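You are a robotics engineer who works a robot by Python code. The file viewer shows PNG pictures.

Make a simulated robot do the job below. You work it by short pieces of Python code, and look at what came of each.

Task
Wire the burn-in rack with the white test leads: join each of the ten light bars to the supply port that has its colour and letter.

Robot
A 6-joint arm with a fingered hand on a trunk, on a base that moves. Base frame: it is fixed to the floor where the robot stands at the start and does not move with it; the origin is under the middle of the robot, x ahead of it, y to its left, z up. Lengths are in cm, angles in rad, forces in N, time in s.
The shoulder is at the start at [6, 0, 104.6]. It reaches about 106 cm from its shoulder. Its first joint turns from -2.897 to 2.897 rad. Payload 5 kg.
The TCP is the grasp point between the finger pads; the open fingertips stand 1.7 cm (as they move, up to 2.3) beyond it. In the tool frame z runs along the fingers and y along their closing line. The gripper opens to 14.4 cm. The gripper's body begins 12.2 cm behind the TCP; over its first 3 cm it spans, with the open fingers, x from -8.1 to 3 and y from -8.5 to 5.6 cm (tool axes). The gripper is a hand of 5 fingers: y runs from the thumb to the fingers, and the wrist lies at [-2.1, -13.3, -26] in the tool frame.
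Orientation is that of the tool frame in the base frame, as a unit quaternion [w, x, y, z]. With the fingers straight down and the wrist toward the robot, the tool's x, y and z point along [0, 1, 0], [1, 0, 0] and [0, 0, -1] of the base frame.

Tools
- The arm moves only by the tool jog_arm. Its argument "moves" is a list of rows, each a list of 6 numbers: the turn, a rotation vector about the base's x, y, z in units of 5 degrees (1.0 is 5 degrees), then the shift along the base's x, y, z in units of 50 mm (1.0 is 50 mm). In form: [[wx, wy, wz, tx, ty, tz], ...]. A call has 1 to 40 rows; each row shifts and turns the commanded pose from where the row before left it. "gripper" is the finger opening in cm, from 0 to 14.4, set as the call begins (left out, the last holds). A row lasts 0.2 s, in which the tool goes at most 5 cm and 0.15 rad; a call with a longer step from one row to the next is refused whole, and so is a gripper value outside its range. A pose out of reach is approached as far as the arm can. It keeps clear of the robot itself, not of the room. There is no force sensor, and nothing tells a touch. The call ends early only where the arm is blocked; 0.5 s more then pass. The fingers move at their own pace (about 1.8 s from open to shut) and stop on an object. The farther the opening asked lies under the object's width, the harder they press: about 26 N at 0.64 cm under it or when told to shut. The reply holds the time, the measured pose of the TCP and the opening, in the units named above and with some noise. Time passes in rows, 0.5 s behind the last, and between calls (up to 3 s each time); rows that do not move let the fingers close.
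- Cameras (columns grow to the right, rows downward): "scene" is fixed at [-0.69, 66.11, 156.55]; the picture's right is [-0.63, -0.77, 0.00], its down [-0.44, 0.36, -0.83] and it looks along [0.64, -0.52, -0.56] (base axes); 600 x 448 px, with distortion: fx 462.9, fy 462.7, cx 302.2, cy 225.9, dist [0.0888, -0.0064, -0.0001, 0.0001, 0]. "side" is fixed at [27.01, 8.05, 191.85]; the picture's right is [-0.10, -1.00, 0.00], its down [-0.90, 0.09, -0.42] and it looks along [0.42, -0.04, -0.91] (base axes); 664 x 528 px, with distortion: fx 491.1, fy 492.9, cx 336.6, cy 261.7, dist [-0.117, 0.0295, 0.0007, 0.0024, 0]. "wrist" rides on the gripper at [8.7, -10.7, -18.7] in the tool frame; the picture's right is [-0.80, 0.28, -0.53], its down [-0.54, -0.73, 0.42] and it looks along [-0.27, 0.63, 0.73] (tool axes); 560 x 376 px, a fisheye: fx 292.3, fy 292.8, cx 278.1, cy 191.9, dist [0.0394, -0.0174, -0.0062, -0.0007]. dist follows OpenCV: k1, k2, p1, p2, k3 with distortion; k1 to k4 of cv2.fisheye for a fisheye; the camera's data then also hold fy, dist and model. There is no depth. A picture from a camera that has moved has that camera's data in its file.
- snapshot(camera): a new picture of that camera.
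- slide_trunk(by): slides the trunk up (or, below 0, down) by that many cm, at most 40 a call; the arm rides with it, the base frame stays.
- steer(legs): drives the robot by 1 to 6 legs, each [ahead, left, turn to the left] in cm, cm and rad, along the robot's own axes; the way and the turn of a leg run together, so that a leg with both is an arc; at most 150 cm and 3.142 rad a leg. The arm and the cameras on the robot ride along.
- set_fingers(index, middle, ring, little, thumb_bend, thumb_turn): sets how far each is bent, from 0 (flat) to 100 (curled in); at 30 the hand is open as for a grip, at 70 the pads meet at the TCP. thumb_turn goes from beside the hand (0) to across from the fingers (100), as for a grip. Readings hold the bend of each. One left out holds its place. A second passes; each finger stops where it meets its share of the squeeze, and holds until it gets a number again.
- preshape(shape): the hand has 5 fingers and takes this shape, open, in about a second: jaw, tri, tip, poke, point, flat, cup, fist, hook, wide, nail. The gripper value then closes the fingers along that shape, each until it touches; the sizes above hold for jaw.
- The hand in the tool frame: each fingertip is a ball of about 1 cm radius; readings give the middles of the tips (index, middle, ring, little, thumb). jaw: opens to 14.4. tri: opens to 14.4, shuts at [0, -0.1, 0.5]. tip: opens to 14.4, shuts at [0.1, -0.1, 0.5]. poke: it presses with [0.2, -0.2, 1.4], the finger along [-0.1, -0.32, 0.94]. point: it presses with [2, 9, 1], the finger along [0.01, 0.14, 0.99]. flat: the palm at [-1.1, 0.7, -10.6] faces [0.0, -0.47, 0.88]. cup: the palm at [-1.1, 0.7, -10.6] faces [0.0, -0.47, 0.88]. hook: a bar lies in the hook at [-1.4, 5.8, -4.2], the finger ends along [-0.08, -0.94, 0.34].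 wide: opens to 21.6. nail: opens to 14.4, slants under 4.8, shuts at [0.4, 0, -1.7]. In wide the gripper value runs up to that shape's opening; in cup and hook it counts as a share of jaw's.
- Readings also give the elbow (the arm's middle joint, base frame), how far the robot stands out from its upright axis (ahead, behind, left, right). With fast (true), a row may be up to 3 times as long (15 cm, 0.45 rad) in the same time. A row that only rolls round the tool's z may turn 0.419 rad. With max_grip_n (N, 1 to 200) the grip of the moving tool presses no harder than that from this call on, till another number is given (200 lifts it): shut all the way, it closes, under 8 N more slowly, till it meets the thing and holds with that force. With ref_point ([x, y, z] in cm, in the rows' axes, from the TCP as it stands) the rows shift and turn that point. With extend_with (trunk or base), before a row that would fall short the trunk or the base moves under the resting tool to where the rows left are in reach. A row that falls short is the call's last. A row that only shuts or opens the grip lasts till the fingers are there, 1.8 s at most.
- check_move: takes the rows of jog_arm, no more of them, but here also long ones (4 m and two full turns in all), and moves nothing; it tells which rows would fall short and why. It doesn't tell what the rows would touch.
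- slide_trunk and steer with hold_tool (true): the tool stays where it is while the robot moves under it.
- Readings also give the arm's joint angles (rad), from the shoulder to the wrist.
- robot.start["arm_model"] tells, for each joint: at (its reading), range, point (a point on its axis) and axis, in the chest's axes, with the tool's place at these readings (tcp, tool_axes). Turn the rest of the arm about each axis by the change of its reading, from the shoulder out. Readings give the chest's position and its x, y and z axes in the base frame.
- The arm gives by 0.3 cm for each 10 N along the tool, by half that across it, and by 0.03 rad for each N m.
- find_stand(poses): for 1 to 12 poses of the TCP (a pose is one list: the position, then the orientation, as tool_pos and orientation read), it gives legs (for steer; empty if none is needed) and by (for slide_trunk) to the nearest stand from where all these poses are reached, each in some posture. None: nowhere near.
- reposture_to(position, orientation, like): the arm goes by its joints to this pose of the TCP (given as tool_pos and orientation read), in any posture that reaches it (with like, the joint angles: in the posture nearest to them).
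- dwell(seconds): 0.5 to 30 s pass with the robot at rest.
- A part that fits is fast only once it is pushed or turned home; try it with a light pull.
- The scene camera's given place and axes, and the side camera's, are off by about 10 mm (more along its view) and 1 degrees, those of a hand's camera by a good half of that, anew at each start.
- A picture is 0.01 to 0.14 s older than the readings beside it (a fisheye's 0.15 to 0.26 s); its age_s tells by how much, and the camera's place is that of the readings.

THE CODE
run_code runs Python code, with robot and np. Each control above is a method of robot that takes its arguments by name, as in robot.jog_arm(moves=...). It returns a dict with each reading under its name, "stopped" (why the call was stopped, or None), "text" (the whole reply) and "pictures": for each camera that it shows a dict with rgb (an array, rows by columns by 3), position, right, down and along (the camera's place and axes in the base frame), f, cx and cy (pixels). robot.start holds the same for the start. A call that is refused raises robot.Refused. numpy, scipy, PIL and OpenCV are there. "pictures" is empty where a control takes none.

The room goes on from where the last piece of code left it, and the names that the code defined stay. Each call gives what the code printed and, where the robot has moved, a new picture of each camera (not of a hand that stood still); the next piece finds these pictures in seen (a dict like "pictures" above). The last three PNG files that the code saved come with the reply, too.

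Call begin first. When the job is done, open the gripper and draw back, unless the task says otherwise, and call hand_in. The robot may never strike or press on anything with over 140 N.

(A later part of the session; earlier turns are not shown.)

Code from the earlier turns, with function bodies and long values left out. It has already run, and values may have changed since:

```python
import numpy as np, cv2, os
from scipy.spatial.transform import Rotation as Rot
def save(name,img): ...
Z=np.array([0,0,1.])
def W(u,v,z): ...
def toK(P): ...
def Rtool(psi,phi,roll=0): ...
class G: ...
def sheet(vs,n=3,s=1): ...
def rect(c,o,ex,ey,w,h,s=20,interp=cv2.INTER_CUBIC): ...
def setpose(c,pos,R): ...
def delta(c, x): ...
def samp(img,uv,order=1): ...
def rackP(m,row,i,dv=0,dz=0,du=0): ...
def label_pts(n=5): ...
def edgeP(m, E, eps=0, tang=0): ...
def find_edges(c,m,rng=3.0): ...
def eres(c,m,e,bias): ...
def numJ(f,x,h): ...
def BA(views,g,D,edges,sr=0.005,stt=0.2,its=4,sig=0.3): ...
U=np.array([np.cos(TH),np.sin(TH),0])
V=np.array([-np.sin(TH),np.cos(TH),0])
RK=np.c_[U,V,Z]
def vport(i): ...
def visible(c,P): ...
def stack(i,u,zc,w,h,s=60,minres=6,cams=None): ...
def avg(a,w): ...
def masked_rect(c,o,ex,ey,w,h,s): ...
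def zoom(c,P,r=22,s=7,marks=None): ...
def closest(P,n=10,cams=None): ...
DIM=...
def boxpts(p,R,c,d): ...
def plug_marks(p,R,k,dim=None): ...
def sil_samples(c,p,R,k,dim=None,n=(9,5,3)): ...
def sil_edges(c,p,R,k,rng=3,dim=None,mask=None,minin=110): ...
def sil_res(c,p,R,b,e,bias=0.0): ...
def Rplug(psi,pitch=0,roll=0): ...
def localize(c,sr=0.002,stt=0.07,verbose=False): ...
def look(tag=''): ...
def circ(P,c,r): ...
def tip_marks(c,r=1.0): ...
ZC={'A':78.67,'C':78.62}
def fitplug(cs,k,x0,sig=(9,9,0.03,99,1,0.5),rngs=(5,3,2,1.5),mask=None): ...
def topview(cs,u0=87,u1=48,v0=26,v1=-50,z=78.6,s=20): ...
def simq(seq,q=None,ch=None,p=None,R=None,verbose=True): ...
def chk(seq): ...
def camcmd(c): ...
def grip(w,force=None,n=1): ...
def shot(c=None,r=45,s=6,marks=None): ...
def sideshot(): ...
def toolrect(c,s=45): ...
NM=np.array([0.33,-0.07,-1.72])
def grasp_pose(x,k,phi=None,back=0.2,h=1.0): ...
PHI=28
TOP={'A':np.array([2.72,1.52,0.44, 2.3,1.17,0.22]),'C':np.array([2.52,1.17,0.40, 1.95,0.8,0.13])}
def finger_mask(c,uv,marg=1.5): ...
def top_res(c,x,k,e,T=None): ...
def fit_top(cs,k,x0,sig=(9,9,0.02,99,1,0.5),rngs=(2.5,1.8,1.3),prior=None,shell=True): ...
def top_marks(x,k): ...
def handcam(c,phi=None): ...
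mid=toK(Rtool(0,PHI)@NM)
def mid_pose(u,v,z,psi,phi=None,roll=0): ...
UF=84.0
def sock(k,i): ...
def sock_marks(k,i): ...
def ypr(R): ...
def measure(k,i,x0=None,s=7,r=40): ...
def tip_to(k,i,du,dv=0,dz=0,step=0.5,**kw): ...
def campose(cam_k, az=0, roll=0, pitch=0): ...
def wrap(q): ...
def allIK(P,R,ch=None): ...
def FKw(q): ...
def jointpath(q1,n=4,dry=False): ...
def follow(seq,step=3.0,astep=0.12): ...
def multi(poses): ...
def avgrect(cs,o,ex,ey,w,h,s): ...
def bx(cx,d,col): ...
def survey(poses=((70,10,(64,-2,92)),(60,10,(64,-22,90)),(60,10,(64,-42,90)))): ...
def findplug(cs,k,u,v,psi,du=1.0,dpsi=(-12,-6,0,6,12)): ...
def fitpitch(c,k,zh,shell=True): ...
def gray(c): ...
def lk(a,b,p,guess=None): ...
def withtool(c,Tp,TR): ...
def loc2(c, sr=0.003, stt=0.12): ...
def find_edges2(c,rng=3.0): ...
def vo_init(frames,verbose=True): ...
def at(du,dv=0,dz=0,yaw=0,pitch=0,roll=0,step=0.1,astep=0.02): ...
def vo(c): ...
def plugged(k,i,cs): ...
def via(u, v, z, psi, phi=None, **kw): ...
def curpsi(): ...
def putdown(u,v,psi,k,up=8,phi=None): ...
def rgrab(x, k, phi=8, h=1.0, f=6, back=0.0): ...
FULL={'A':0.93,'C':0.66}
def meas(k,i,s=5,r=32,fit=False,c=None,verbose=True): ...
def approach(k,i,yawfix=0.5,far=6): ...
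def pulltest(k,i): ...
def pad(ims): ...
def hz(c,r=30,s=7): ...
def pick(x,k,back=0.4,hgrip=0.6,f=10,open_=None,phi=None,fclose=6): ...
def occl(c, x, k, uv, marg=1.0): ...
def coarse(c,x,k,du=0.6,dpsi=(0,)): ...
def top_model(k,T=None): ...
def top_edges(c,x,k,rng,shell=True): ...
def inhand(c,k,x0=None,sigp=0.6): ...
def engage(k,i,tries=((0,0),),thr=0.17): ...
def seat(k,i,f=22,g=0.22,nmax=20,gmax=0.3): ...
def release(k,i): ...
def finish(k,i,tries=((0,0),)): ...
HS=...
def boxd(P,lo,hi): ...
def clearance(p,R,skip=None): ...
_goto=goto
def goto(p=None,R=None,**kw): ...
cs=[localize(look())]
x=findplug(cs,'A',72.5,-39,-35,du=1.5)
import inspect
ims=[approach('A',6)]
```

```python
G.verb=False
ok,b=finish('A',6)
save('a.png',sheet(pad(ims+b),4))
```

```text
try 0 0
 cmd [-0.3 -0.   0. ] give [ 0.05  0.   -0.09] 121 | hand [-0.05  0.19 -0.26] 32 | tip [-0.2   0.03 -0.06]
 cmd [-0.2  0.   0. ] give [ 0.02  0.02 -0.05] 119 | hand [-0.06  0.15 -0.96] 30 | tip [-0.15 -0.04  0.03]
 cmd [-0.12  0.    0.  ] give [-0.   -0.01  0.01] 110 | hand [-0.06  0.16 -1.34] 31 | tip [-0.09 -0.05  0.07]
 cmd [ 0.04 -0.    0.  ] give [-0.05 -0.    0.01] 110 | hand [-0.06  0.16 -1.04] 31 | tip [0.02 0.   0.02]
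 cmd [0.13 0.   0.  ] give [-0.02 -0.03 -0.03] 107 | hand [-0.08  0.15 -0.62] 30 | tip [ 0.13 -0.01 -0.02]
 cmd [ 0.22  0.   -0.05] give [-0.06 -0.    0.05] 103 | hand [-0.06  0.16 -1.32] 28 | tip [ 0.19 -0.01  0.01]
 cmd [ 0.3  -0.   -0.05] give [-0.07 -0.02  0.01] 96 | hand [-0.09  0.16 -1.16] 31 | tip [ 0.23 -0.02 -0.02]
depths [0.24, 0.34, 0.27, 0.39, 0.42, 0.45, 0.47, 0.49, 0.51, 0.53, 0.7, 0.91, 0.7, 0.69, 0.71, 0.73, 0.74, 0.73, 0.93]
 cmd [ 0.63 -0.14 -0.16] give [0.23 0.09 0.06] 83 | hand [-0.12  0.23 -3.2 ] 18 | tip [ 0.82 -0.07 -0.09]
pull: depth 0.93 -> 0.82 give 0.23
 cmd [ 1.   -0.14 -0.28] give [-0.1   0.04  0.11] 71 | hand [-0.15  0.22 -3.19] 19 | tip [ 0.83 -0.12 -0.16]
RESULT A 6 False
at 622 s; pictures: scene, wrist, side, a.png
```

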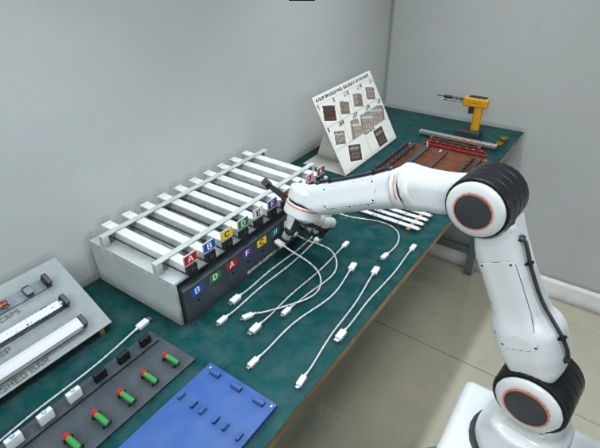

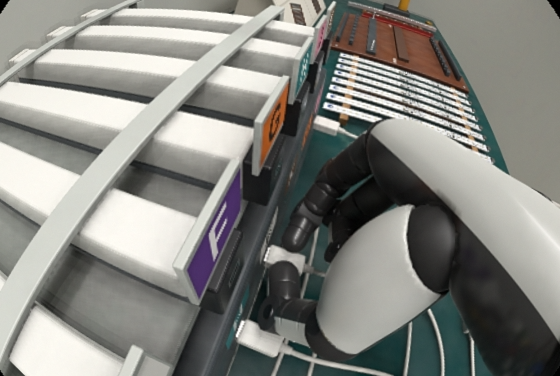

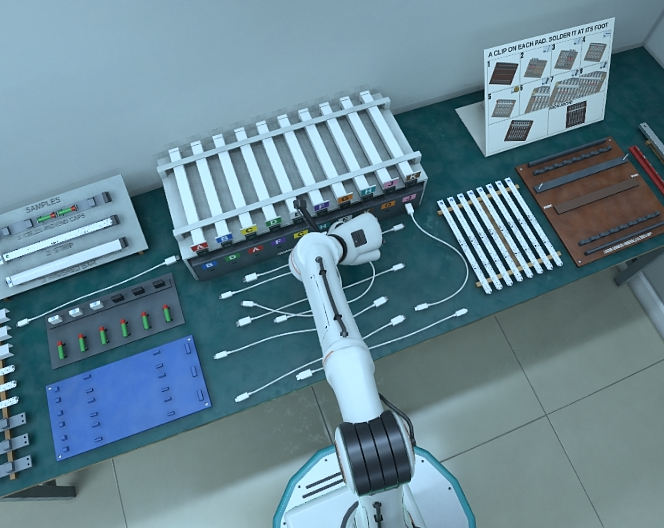

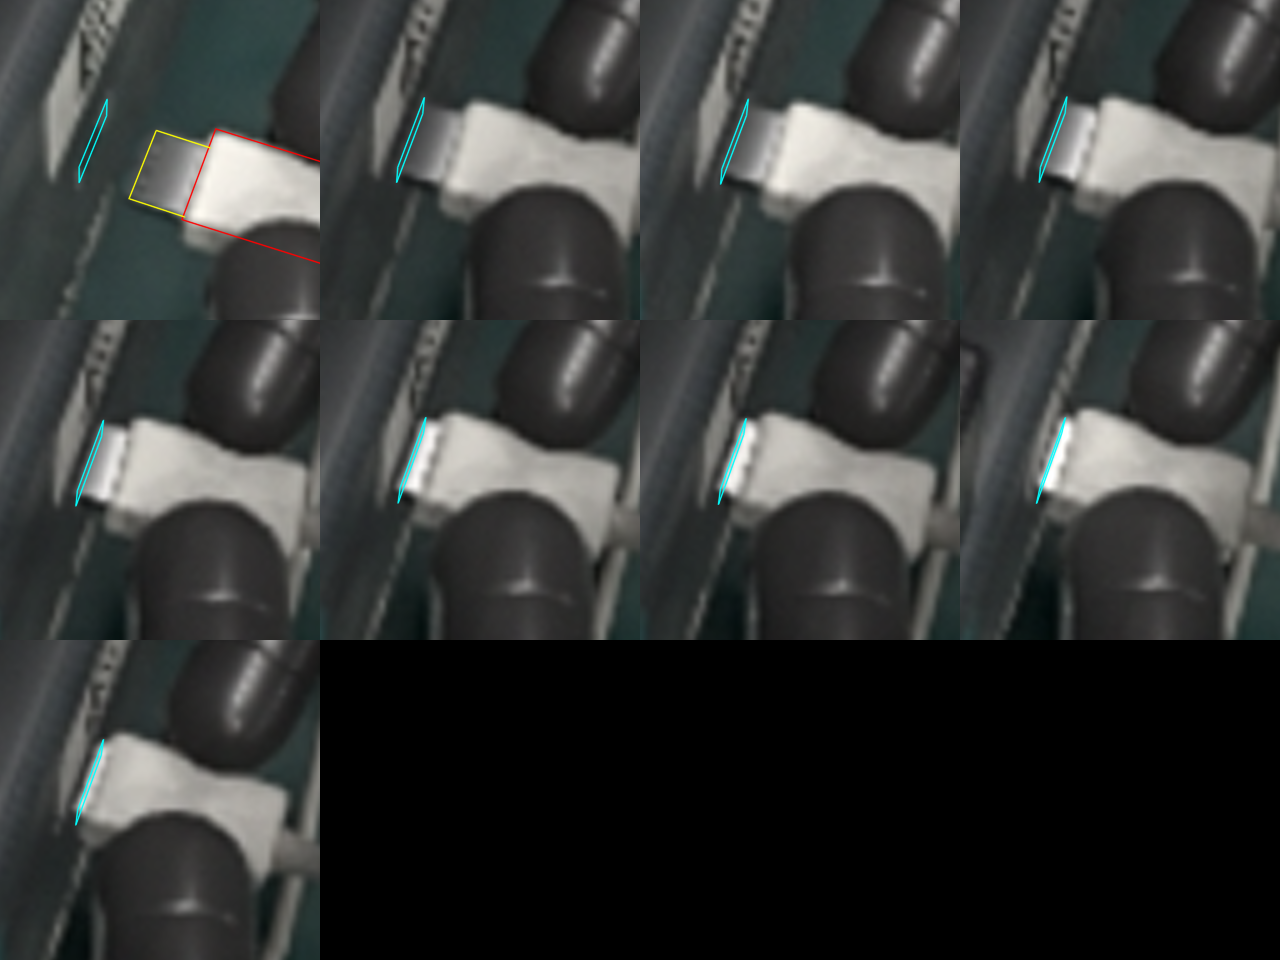

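```python
act=toK(G.cp-G.p0)+G.m['give']
at(act[0]+0.22,act[1],act[2]-0.16); i1=meas('A',6)
at(act[0]+0.0,act[1],act[2]-0.05); i2=meas('A',6)
G.skip=('A',6)
i3=release('A',6); G.skip=None
c=G.views[-1]; plugged('A',5,[localize(look())]); 
save('a.png',sheet(pad([i1,i2,i3]),3))
```

```text
cmd [ 0.88 -0.1  -0.23] give [ 0.02 -0.01  0.1 ] 85 | hand [-0.13  0.22 -2.32] 20 | tip [ 0.87 -0.09 -0.13]
 cmd [ 0.66 -0.1  -0.12] give [ 0.25 -0.04 -0.02] 93 | hand [-0.13  0.23 -2.18] 18 | tip [ 0.87 -0.11 -0.14]
plugged A 6 centre-to-face 1.494 [-0.1   0.01 -0.01  1.3   3.37  1.06] 45 0.3
plugged A 5 centre-to-face 1.501 [-0.1   0.05 -0.01  4.05 -1.26 -0.16] 12 0.49
at 627 s; pictures: scene, wrist, side, a.png
```

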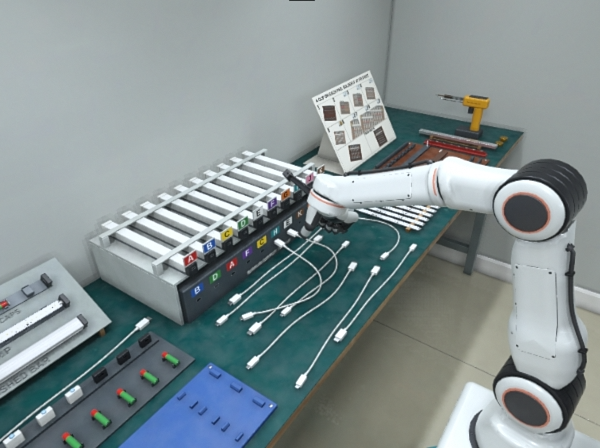

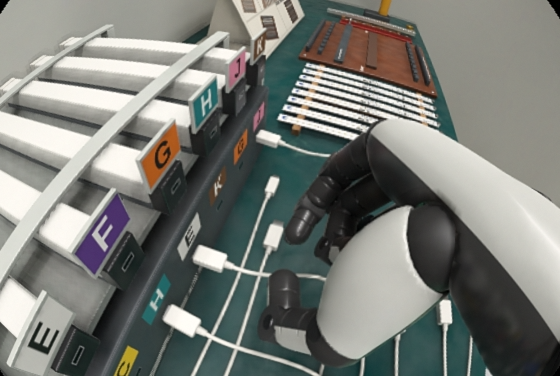

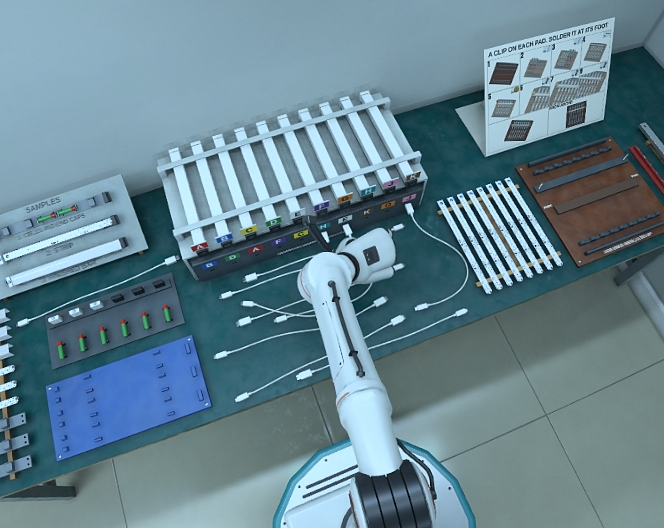

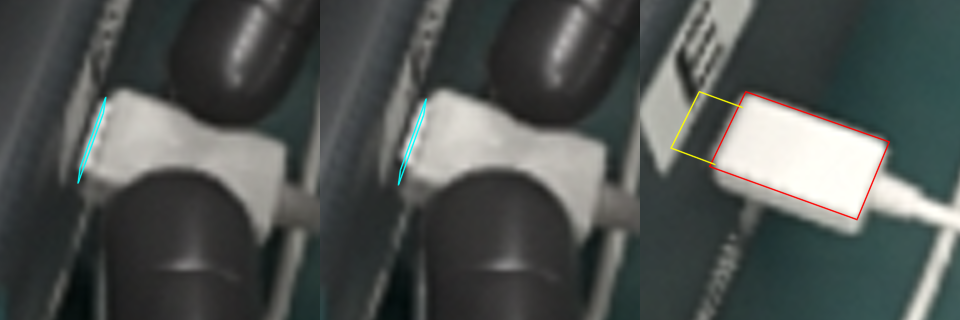

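```python
def inspect_lo(i,k='A',dz=3.2,du=-2.0,dv=-2.5):
    s=sock(k,i); via(s[0]-1.4+du,s[1]+dv,s[2]+dz,0,step=2)
    cs=[localize(look()) for _ in range(2)]; y=plugged(k,i,cs); print('cam',toK(cs[0]['position']).round(1))
    return zoom(cs[0],W(*y[:3]),28,7,sock_marks(k,i))
ims=[inspect_lo(6),inspect_lo(5),inspect_lo(9)]
save('a.png',sheet(ims,3))
```

```text
plugged A 6 centre-to-face 1.349 [ 0.05  0.01 -0.01 -0.25 -0.26  0.89] 69 0.23
cam [ 80.6 -15.6 105.2]
plugged A 5 centre-to-face 1.385 [ 0.01  0.   -0.   -0.44 -0.    0.01] 12 0.1
cam [ 80.6  -9.7 105.4]
plugged A 9 centre-to-face 1.357 [ 0.04  0.14 -0.06 -3.94  2.7   0.86] 66 0.22
cam [ 80.5 -33.1 105.2]
at 633 s; pictures: scene, wrist, side, a.png
```

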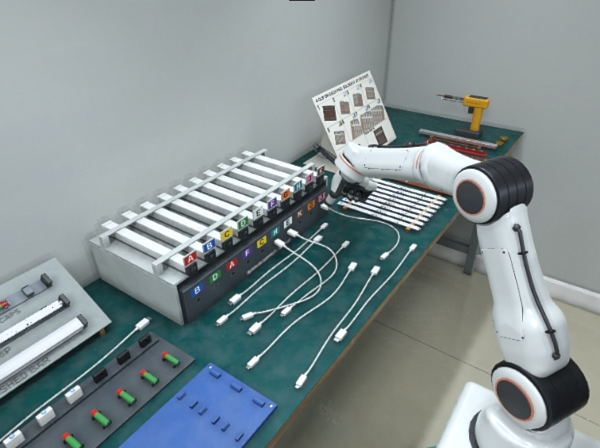

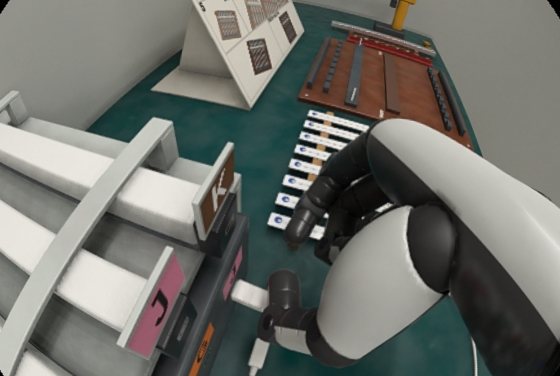

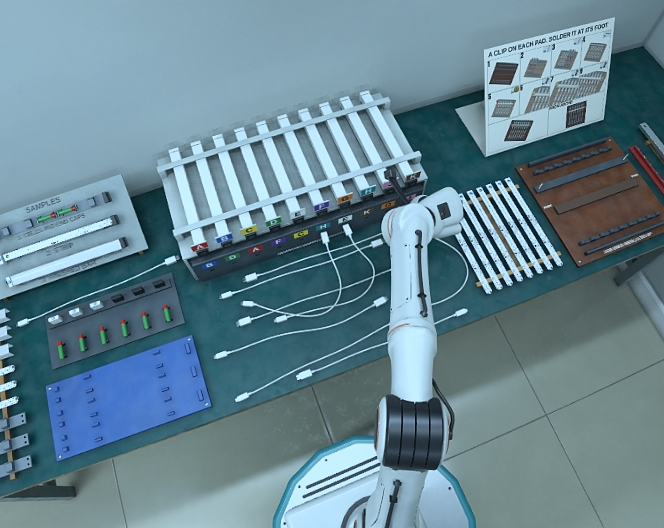

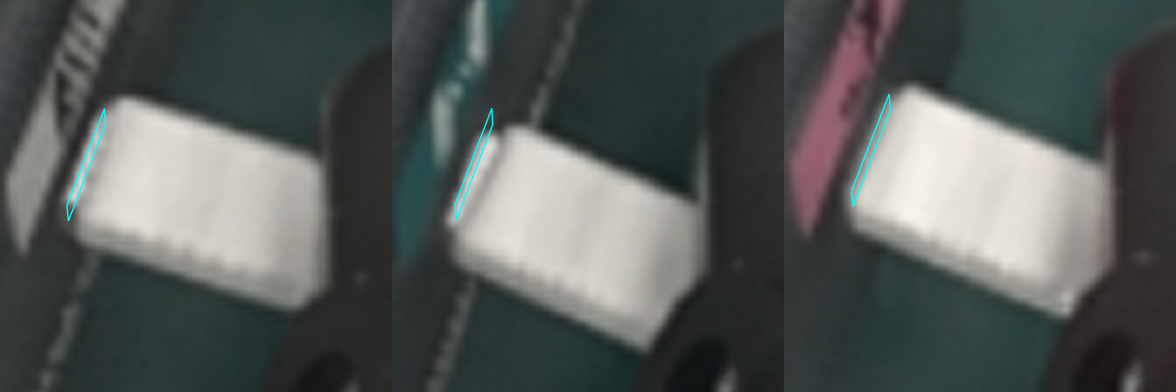

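```python
cs=[]
for (u,v,z,psi,phi) in [(78,-30,88,0,28),(76,-24,88,0,28),(74,-20,87,0,28),(74,-28,86,-20,28),(79,-24,88,10,20)]:
    via(u,v,z,psi,phi,step=2.5); cs.append(localize(look())); print(toK(cs[-1]['position']).round(1))
ims=[]
for i in (5,6,9):
    x=np.r_[sock('A',i)-np.array([1.4,0,0]),0,0,0]
    for c in cs: ims.append(zoom(c,W(*x[:3]),24,5,top_marks(x,'A')[:1]))
save('a.png',sheet(ims,5))
G.cs3=cs
print(DIM)
```

```text
[ 78.  -19.8 107. ]
[ 76.  -14.  107.1]
[ 73.9  -9.8 106.2]
[ 77.4 -18.5 105. ]
[ 79.9 -13.7 106.8]
{'A': {'b': array([2.694, 1.49 , 0.94 ]), 's': array([0.95, 1.2 , 0.45])}, 'C': {'b': array([2.485, 1.129, 0.85 ]), 's': array([0.7 , 0.83, 0.26])}}
at 640 s; pictures: scene, wrist, side, a.png
```

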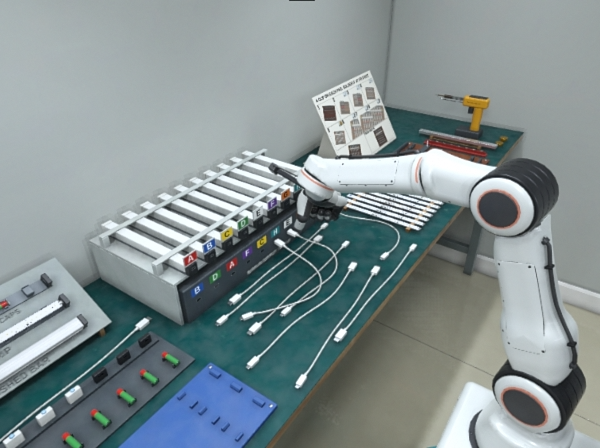

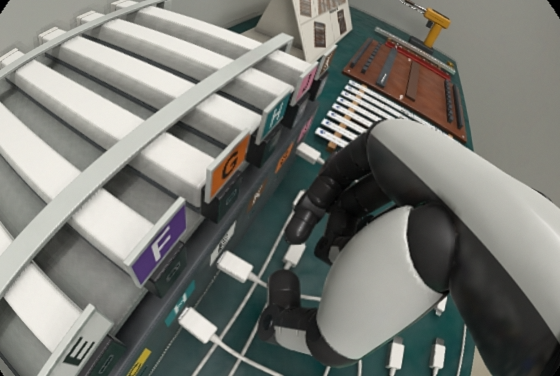

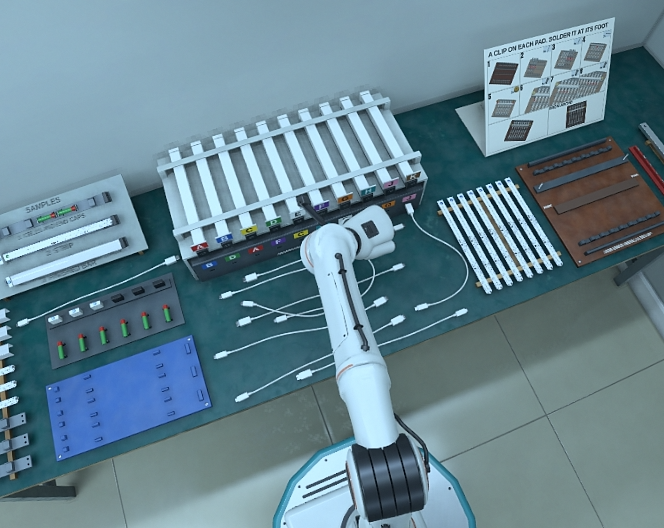

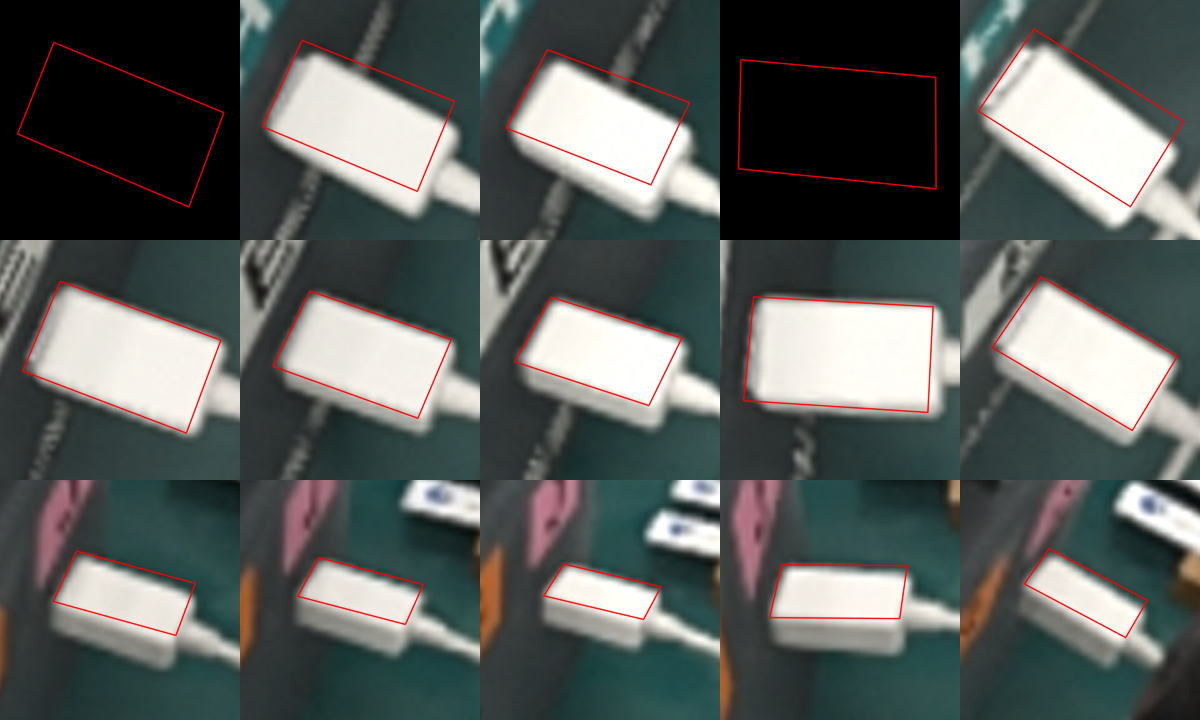

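```python
print(NM,mid,TOP,ZC)
R=Rtool(0,PHI); P=toK((HS[:,:3]-NM)@R.T); 
np.set_printoptions(linewidth=160,suppress=True)
print(len(HS)); print(np.c_[P,HS[:,3]][P[:,2]<5].round(2))
for i in (5,6,9):
    x=np.r_[sock('A',i)-np.array([1.4,0,0]),0,0,0]
    cc=[c for c in G.cs3 if visible(c,np.array([W(*x[:3])+a*V+b*U for a in (-1,1) for b in (-1.5,1.5)])).all()]
    y=coarse(cc[0],x,'A',0.4,(-8,-4,0,4,8,12)); y,n,mad=fit_top(cc,'A',y,sig=(9,9,0.1,99,5,2),shell=False); print(i,len(cc),(y-x).round(2),n,mad)
```

```text
[ 0.33 -0.07 -1.72] [-0.516  0.07   1.674] {'A': array([2.749, 1.6  , 0.374, 2.238, 1.229, 0.1  ]), 'C': array([2.533, 1.27 , 0.302, 1.928, 0.88 , 0.038])} {'A': 78.67, 'C': 78.62}
21
[[ 0.12 -2.07 -0.07  0.95]
 [ 0.02 -4.57  0.33  1.  ]
 [-1.12 -6.77  3.12  1.1 ]
 [-0.06  2.03  0.06  1.05]
 [-0.49  5.33  0.85  1.15]
 [-2.88 -4.37  1.73  1.1 ]
 [-2.7  -0.67  1.6   1.  ]
 [-5.42 -3.87  1.4   1.1 ]
 [-5.2  -0.37  1.4   1.  ]
 [-7.93 -2.87  1.43  1.1 ]]
5 3 [-0.12  0.24 -0.07 -5.98  5.25 -1.73] 110 0.23
6 4 [-0.1   0.01 -0.01  1.79  5.14  0.5 ] 161 0.27
9 5 [-0.09  0.27  0.06 -4.7   0.98 -0.2 ] 237 0.24
at 640 s; pictures: none, as the robot has not moved
```

```python
BL={'A':2.75,'C':2.53}
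def plugfit(k,i,cs,x0=None):
    x=np.r_[sock(k,i)-np.array([BL[k]/2,0,0]),0,0,0]
    y=coarse(cs[0],x,k,0.36,(-6,-3,0,3,6)) if x0 is None else x0
    y,n,mad=fit_top(cs,k,y,sig=(9,9,0.04,99,3,1),shell=False,prior=x); return y,y-x,n,mad
def straddle(k,i,out=0.15,dv=0.0,dz=0.1,op=0.9):
    s=sock(k,i); G.skip=(k,i); u0=UF-BL[k]-out-0.85-0.35
    via(u0-0.6,s[1]+dv,s[2]+2.5,0,step=2,grip=op,force=20)
    c=localize(look()); e=toK(c['Tp']-c['cp']); print('off',e.round(2))
    goto(*mid_pose(u0-e[0],s[1]+dv-e[1],s[2]+dz-e[2],0),step=0.6,check=False)
    c=localize(look()); y,d,n,mad=plugfit(k,i,[c]); G.y=y; print('off',toK(c['Tp']-c['cp']).round(2),'plug',d.round(2),n,mad)
    return zoom(c,W(*y[:3])-0.7*U,36,5,top_marks(y,k)[:1])
ims=[straddle('A',6)]
grip(0,8,3); c=localize(look()); print(c['gw'],toK(c['Tp']-c['cp']).round(2)); ims.append(zoom(c,W(*G.y[:3])-0.7*U,36,5))
save('a.png',sheet(ims,2))
```

```text
off [-0.22  0.06  0.07]
off [-0.13  0.1   0.08] plug [-0.1   0.01 -0.01  0.03  2.09  1.58] 42 0.25
0.0 [-0.22  0.13  0.12]
at 643 s; pictures: scene, wrist, side, a.png
```

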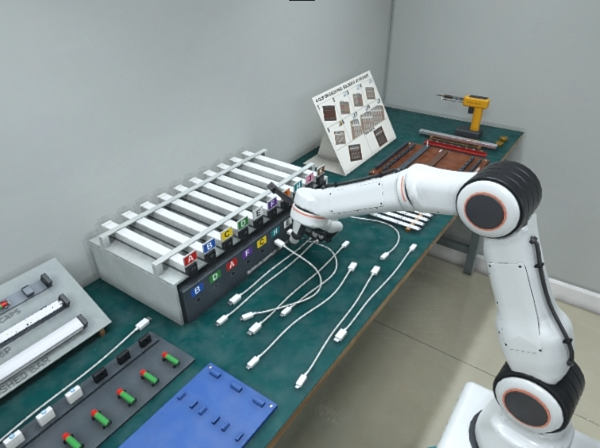

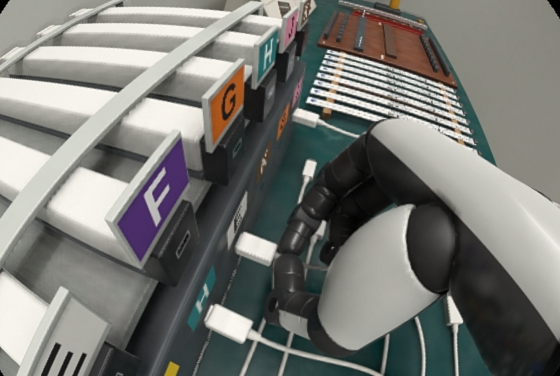

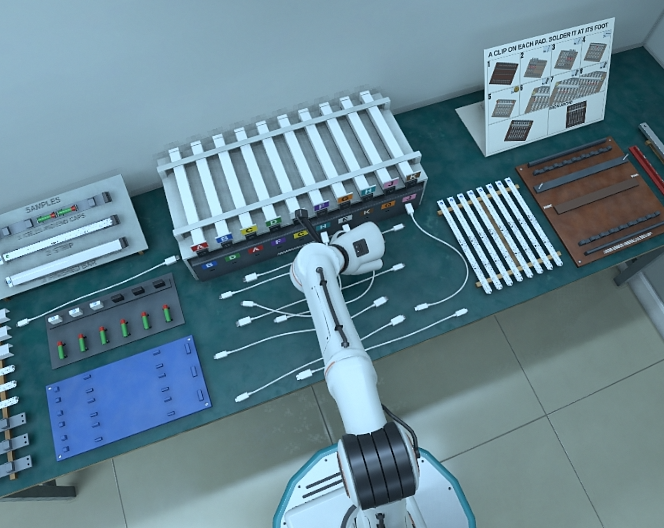

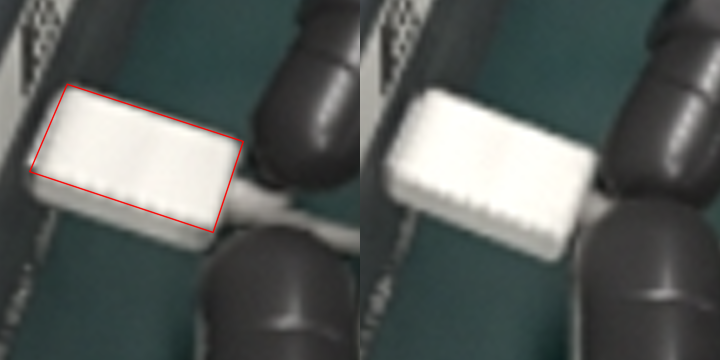

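```python
grip(0.8,20,2); goto(G.cp-0.35*Z,step=0.3,check=False); grip(0.35,20,2)
def pf(k,i,marks=False):
    c=localize(look()); y,d,n,mad=plugfit(k,i,[c]); G.y=y; G.e=toK(c['Tp']-c['cp']); print('gw',c['gw'],'mid',(toK(G.cp+G.cR@NM)-sock(k,i)).round(2),'off',G.e.round(2),'plug',d.round(2),n,mad)
    return zoom(c,W(*sock(k,i))-2*U,36,4,top_marks(y,k)[:1] if marks else [])
ims=[pf('A',6)]; e0=G.e.copy()
for it in range(7):
    goto(G.cp+0.13*U,step=0.13,check=False); ims.append(pf('A',6))
    if e0[0]-G.e[0]>0.4: break
save('a.png',sheet(ims,4))
```

```text
gw 0.31 mid [-3.88 -0.06 -0.32] off [-0.19  0.02  0.11] plug [-0.09  0.02 -0.01 -0.28  1.54  1.34] 41 0.28
gw 0.31 mid [-3.75 -0.06 -0.32] off [-0.27  0.02  0.05] plug [-0.07  0.06 -0.01 -2.61  0.71  1.73] 43 0.3
gw 0.35 mid [-3.62 -0.06 -0.32] off [-0.3   0.04  0.11] plug [-0.08  0.08 -0.01 -2.23  2.18  1.54] 41 0.34
gw 0.35 mid [-3.49 -0.06 -0.32] off [-0.44  0.05  0.1 ] plug [-0.09  0.09 -0.01 -2.49  1.91  1.52] 40 0.3
gw 0.33 mid [-3.36 -0.06 -0.32] off [-0.55  0.02  0.05] plug [-0.07  0.1  -0.01 -3.2   0.79  1.31] 41 0.32
gw 0.35 mid [-3.23 -0.06 -0.32] off [-0.66  0.    0.02] plug [-0.07  0.09 -0.01 -3.52  0.51  1.44] 40 0.35
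at 649 s; pictures: scene, wrist, side, a.png
```

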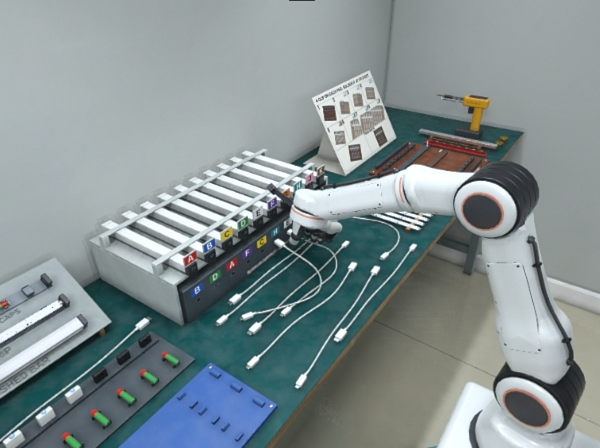

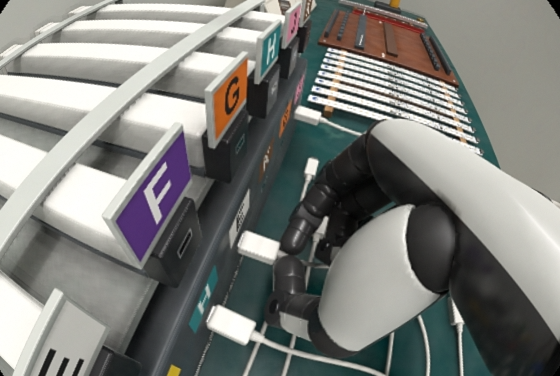

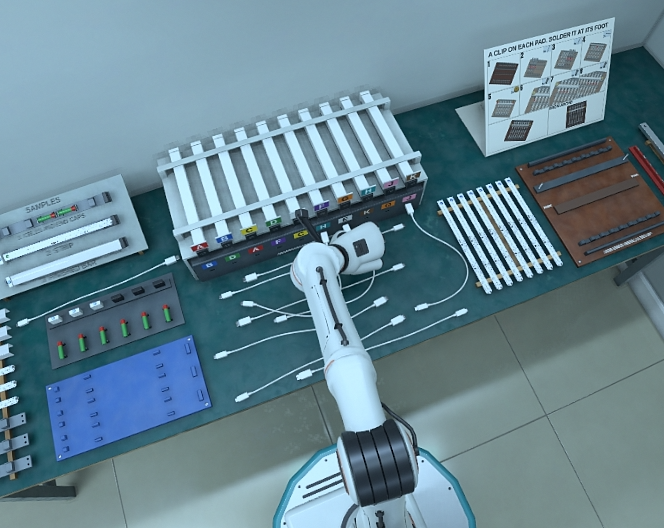

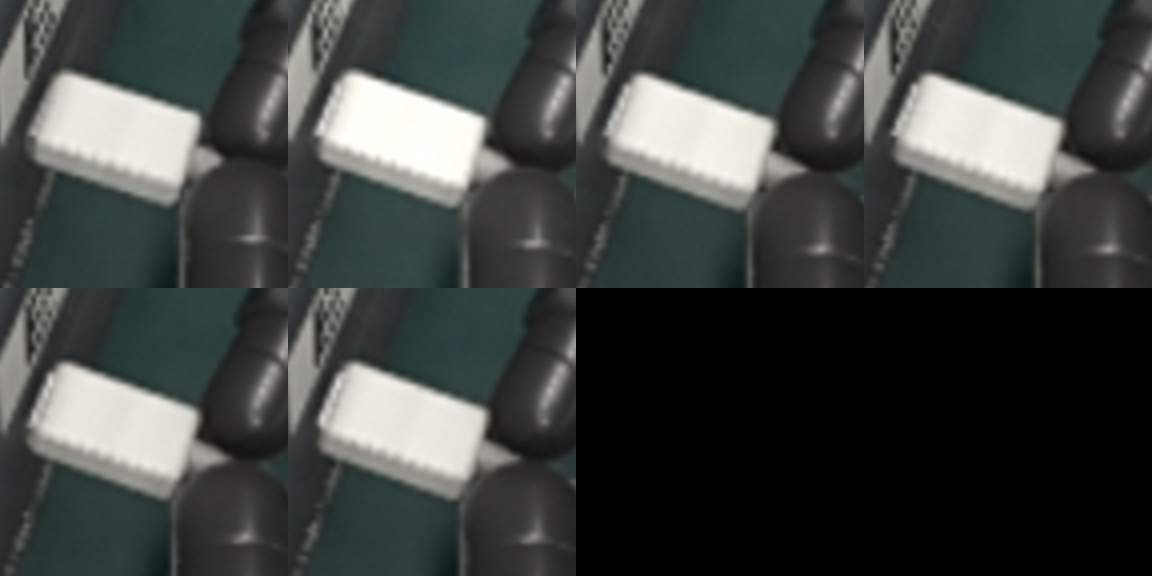

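```python
ims=[]
for d in [(0,-0.04,-0.08),(0,-0.04,-0.08),(0,0,-0.08),(0,0,-0.08),(0,0,-0.08)]:
    goto(G.cp+RK@np.array(d),step=0.13,check=False); ims.append(pf('A',6))
    if G.y[0]>UF-1.375-0.02: break
save('a.png',sheet(ims,4))
```

```text
gw 0.35 mid [-3.23 -0.1  -0.4 ] off [-0.63 -0.    0.12] plug [-0.02  0.06 -0.01 -2.91  0.18  1.36] 43 0.36
t: 650.0
tool_pos: [83.94, -1.94, 81.16]
orientation: [-0.027, 0.962, 0.122, 0.242]
grip_width: 0.37
shape: nail
bend: [74.0, 94.0, 96.0, 97.0, 55.0, 100.0]
fingertips: [[0.54, 1.11, -1.62], [-1.25, -0.68, -6.97], [-3.51, -1.03, -7.97], [-5.08, -1.21, -8.9], [0.24, -1.16, -1.81]]
joint angles: [0.126, 0.3, 0.0, 1.77, -1.185, 0.901, 2.014]
elbow: [29.53, 1.77, 119.34]
joints allow a turn about the tool's z of: [2.618, -0.698]
trunk travel left (down, up): [-27.5, 31.5]
robot x, y, heading: [9.56, -2.03, 0.287]
stands out: [72.5, 31.9, 31.9, 31.9]
chest position: [9.83, -2.32, 86.58]
chest axes: [[0.9599, 0.2804, -0.0003], [-0.2804, 0.9599, -0.0001], [0.0003, 0.0002, 1.0]]
Traceback (most recent call last):
  File "code87", line 3, in <module>
    goto(G.cp+RK@np.array(d),step=0.13,check=False); ims.append(pf('A',6))
    ~~~~^^^^^^^^^^^^^^^^^^^^^^^^^^^^^^^^^^^^^^^^^^^
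  File "code76", line 19, in goto
    return _goto(p,R,**kw)
  File "code27", line 21, in goto
    print(r['text']); raise RuntimeError('off target %s %s'%(toK(e),ea))
                      ^^^^^^^^^^^^^^^^^^^^^^^^^^^^^^^^^^^^^^^^^^^^^^^^^^
RuntimeError: off target [-0.689 -0.047  0.182] [-0.006 -0.005 -0.011]
at 650 s; pictures: scene, wrist, side
```

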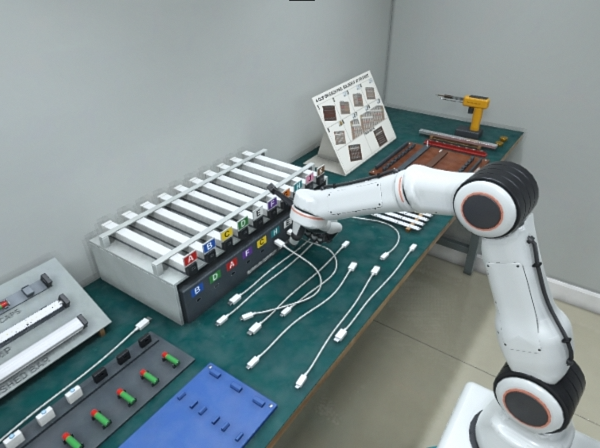

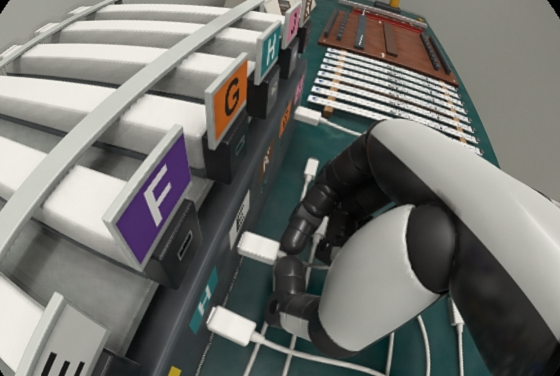

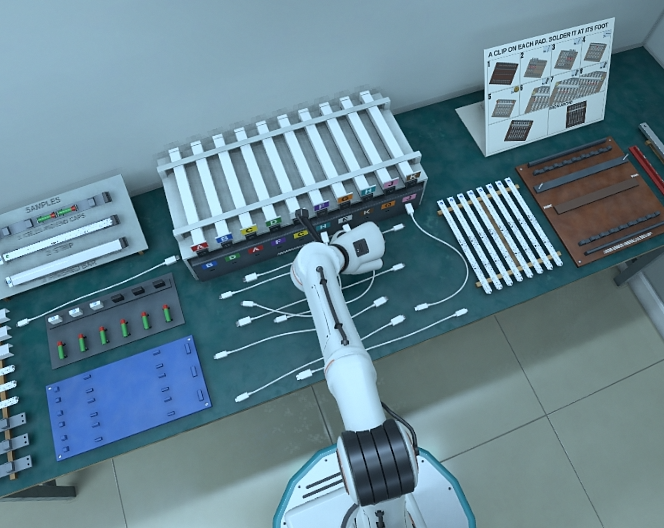

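```python
ims=[pf('A',6)]
goto(G.cp+RK@np.array((0,-0.05,-0.06)),step=0.13,check=False,tol=1.2); ims.append(pf('A',6))
goto(G.cp+RK@np.array((-0.5,0.05,0.2)),step=0.25,check=False,tol=1.2); ims.append(pf('A',6))
grip(0.9,20,1); goto(G.cp-0.5*U,step=0.5,check=False); ims.append(pf('A',6)); goto(G.cp+2.5*Z-0.5*U,step=1,check=False); ims.append(pf('A',6))
save('a.png',sheet(ims,5))
```

```text
gw 0.37 mid [-3.23 -0.14 -0.48] off [-0.63  0.03  0.21] plug [-0.03  0.06 -0.   -2.64  0.29  1.36] 42 0.41
gw 0.36 mid [-3.23 -0.19 -0.54] off [-0.6   0.06  0.18] plug [-0.03  0.08 -0.01 -3.08  0.83  1.77] 43 0.23
gw 0.35 mid [-3.73 -0.14 -0.34] off [-0.2   0.06  0.14] plug [-0.06  0.08 -0.01 -1.96  1.29  1.4 ] 40 0.29
gw 0.9 mid [-4.23 -0.14 -0.34] off [-0.34  0.04  0.2 ] plug [-0.28  0.06 -0.   -2.47  2.08  1.38] 43 0.18
gw 0.9 mid [-4.73 -0.14  2.16] off [-0.19  0.12  0.08] plug [-0.08  0.11 -0.01 -2.79  0.72  1.29] 43 0.28
at 654 s; pictures: scene, wrist, side, a.png
```

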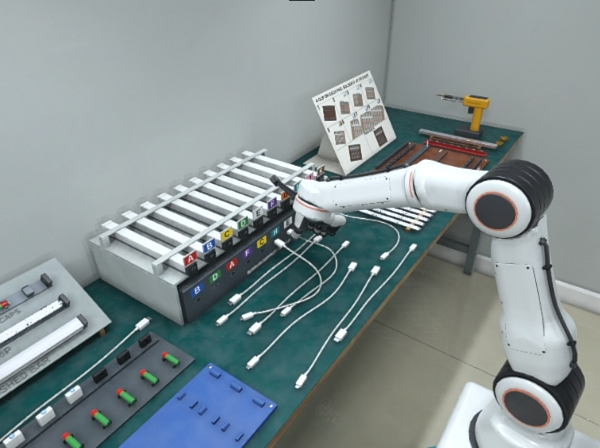

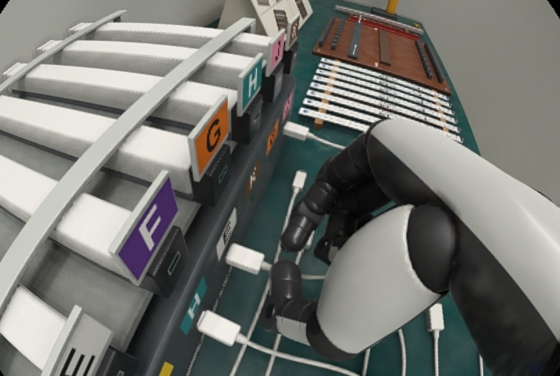

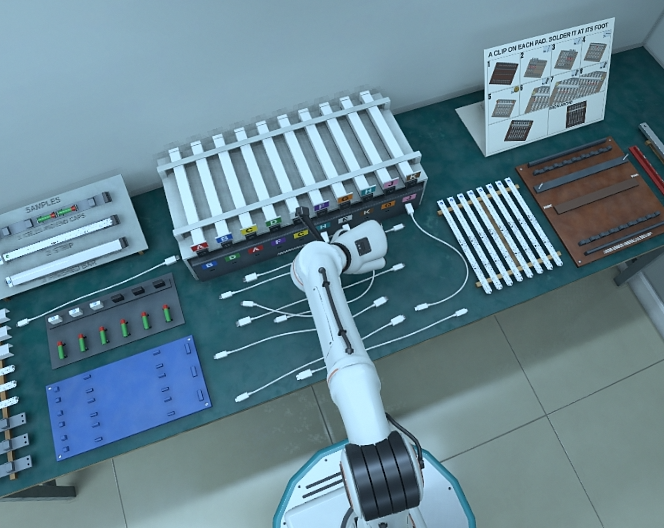

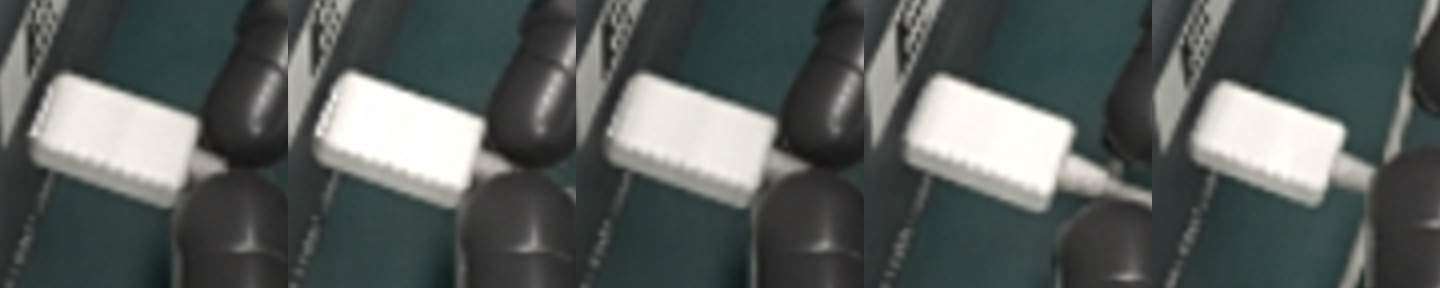

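```python
G.skip=None
def inspect2(k,i,du=-0.2,dv=-4.2,dz=3.0,r=24,s=8):
    so=sock(k,i); via(so[0]-1.4+du,so[1]+dv,so[2]+dz,0,step=2); robot.dwell(seconds=0.5)
    cs=[localize(look()) for _ in range(3)]; y,d,n,mad=plugfit(k,i,cs); print(k,i,'cam',toK(cs[0]['position']).round(1),'plug',d.round(2),n,mad)
    c=dict(cs[0]); c['rgb']=np.mean([a['rgb'] for a in cs],0).astype(np.uint8)
    return zoom(c,W(*so)-1.0*U,r,s)
ims=[inspect2('A',5),inspect2('A',6),inspect2('A',9)]
save('a.png',sheet(ims,3))
```

```text
A 5 cam [ 82.4 -11.4 105.2] plug [ 0.14  0.39 -0.   -6.26  1.42  0.18] 51 0.21
A 6 cam [ 82.4 -17.2 105. ] plug [ 0.13  0.44 -0.   -1.58  1.22 -0.04] 60 0.09
A 9 cam [ 82.4 -34.7 105. ] plug [ 0.06  0.41  0.   -4.8   0.93 -0.06] 67 0.08
at 660 s; pictures: scene, wrist, side, a.png
```

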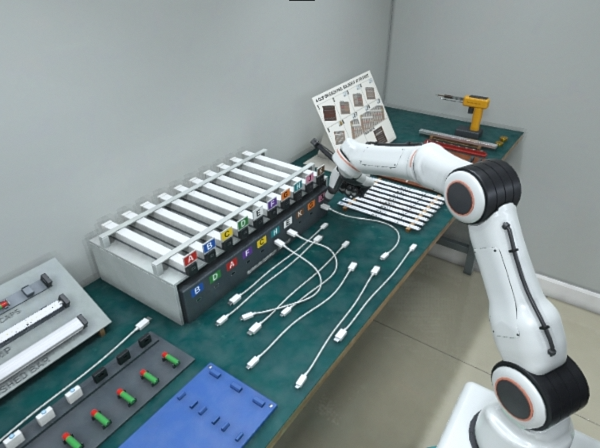

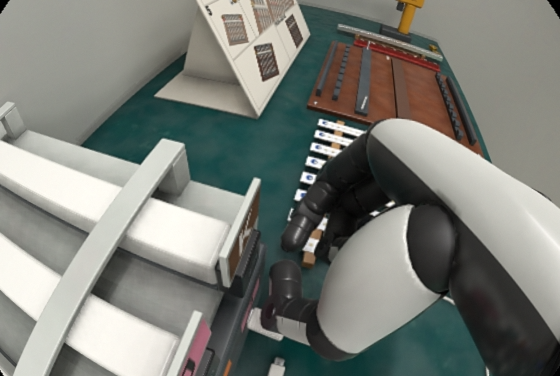

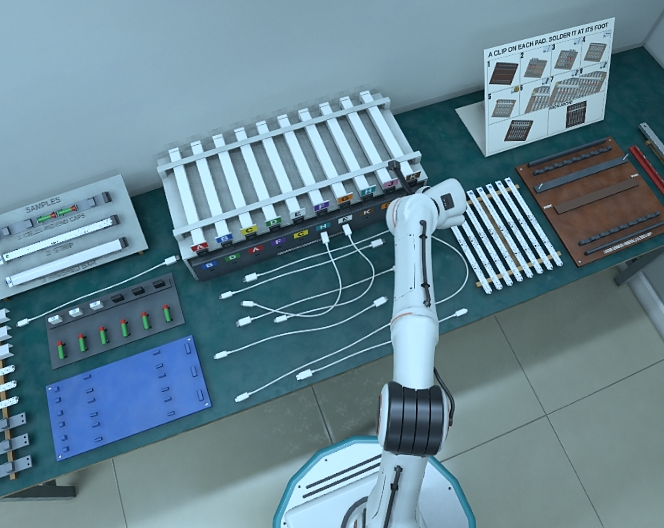

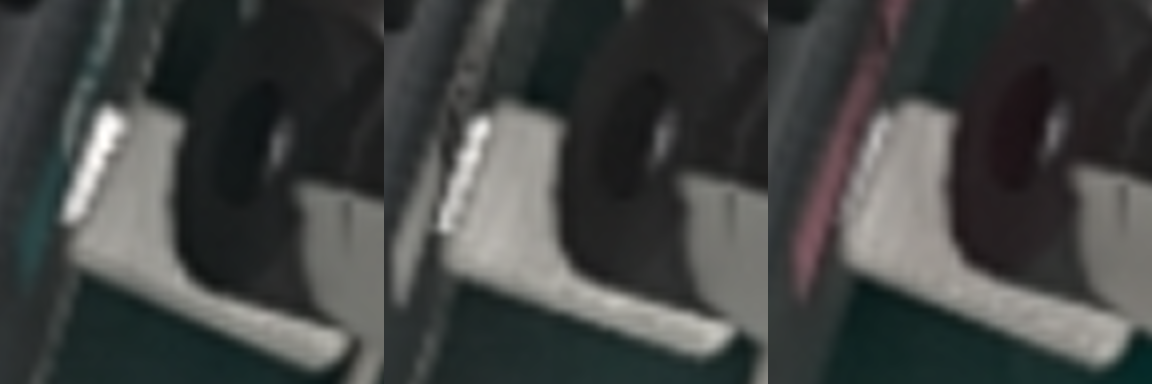

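```python
CI=np.linalg.inv(np.array([[0.183,0,-0.062],[0,0.15,0],[-0.062,0,0.266]]))*10
def pf(k,i,r=36,s=4):
    c=localize(look()); y,d,n,mad=plugfit(k,i,[c]); G.y=y; G.d=d; G.e=toK(c['Tp']-c['cp']); G.c=c
    F=-CI@(G.e-G.e0) if G.e0 is not None else np.zeros(3); G.F=F
    print('gw',c['gw'],'mid',(toK(G.cp+G.cR@NM)-sock(k,i)).round(2),'off',G.e.round(2),'F',F.round(0),'plug',d[[0,1,3,4]].round(2),n,mad)
    return zoom(c,W(*sock(k,i))-2*U,r,s)
def mv(du=0,dv=0,dz=0,step=0.15): goto(G.cp+RK@np.array([du,dv,dz]),step=step,check=False,tol=1.4)
G.e0=None
ims=[straddle('A',5,out=0.25,dv=0.3,dz=-0.2,op=1.0)]
grip(0.45,20,2); ims=[pf('A',5)]; G.e0=G.e.copy()
for d in [(0.2,-0.1,0),(0.15,-0.1,0),(0.15,-0.1,-0.05),(0.15,-0.1,-0.05),(0.12,-0.05,-0.05),(0.12,0,-0.05),(0.12,0,-0.05)]:
    mv(*d); ims.append(pf('A',5))
    if G.F[0]>24: break
save('a.png',sheet(ims,4))
```

```text
off [-0.07 -0.21  0.19]
off [-0.12  0.02  0.14] plug [-0.15  0.28 -0.01 -7.58  2.09  1.45] 42 0.36
gw 0.42 mid [-4.13  0.51 -0.39] off [-0.06  0.02  0.08] F [0. 0. 0.] plug [-0.14  0.29 -8.76  0.91] 42 0.2
gw 0.5 mid [-3.93  0.41 -0.39] off [-0.17  0.01  0.07] F [7. 1. 2.] plug [-0.15  0.26 -8.06  0.74] 41 0.3
gw 0.51 mid [-3.78  0.31 -0.39] off [-0.14  0.06 -0.04] F [ 6. -3.  6.] plug [-0.14  0.24 -7.01  1.18] 37 0.3
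gw 0.55 mid [-3.63  0.21 -0.44] off [-0.17 -0.03  0.03] F [7. 3. 4.] plug [-0.15  0.15 -4.98  1.16] 36 0.33
gw 0.4 mid [-3.48  0.11 -0.49] off [-0.25  0.    0.04] F [12.  1.  4.] plug [-0.12  0.14 -5.96 -0.78] 39 0.32
gw 0.51 mid [-3.36  0.06 -0.54] off [-0.35 -0.01  0.09] F [17.  2.  4.] plug [-0.15  0.14 -4.34  1.09] 36 0.31
gw 0.62 mid [-3.24  0.06 -0.59] off [-0.35  0.01  0.11] F [17.  0.  3.] plug [-0.13  0.17 -5.01  0.95] 35 0.24
gw 0.57 mid [-3.12  0.06 -0.64] off [-0.39 -0.05  0.07] F [20.  4.  5.] plug [-0.02  0.13 -4.33 -0.09] 38 0.4
at 671 s; pictures: scene, wrist, side, a.png
```

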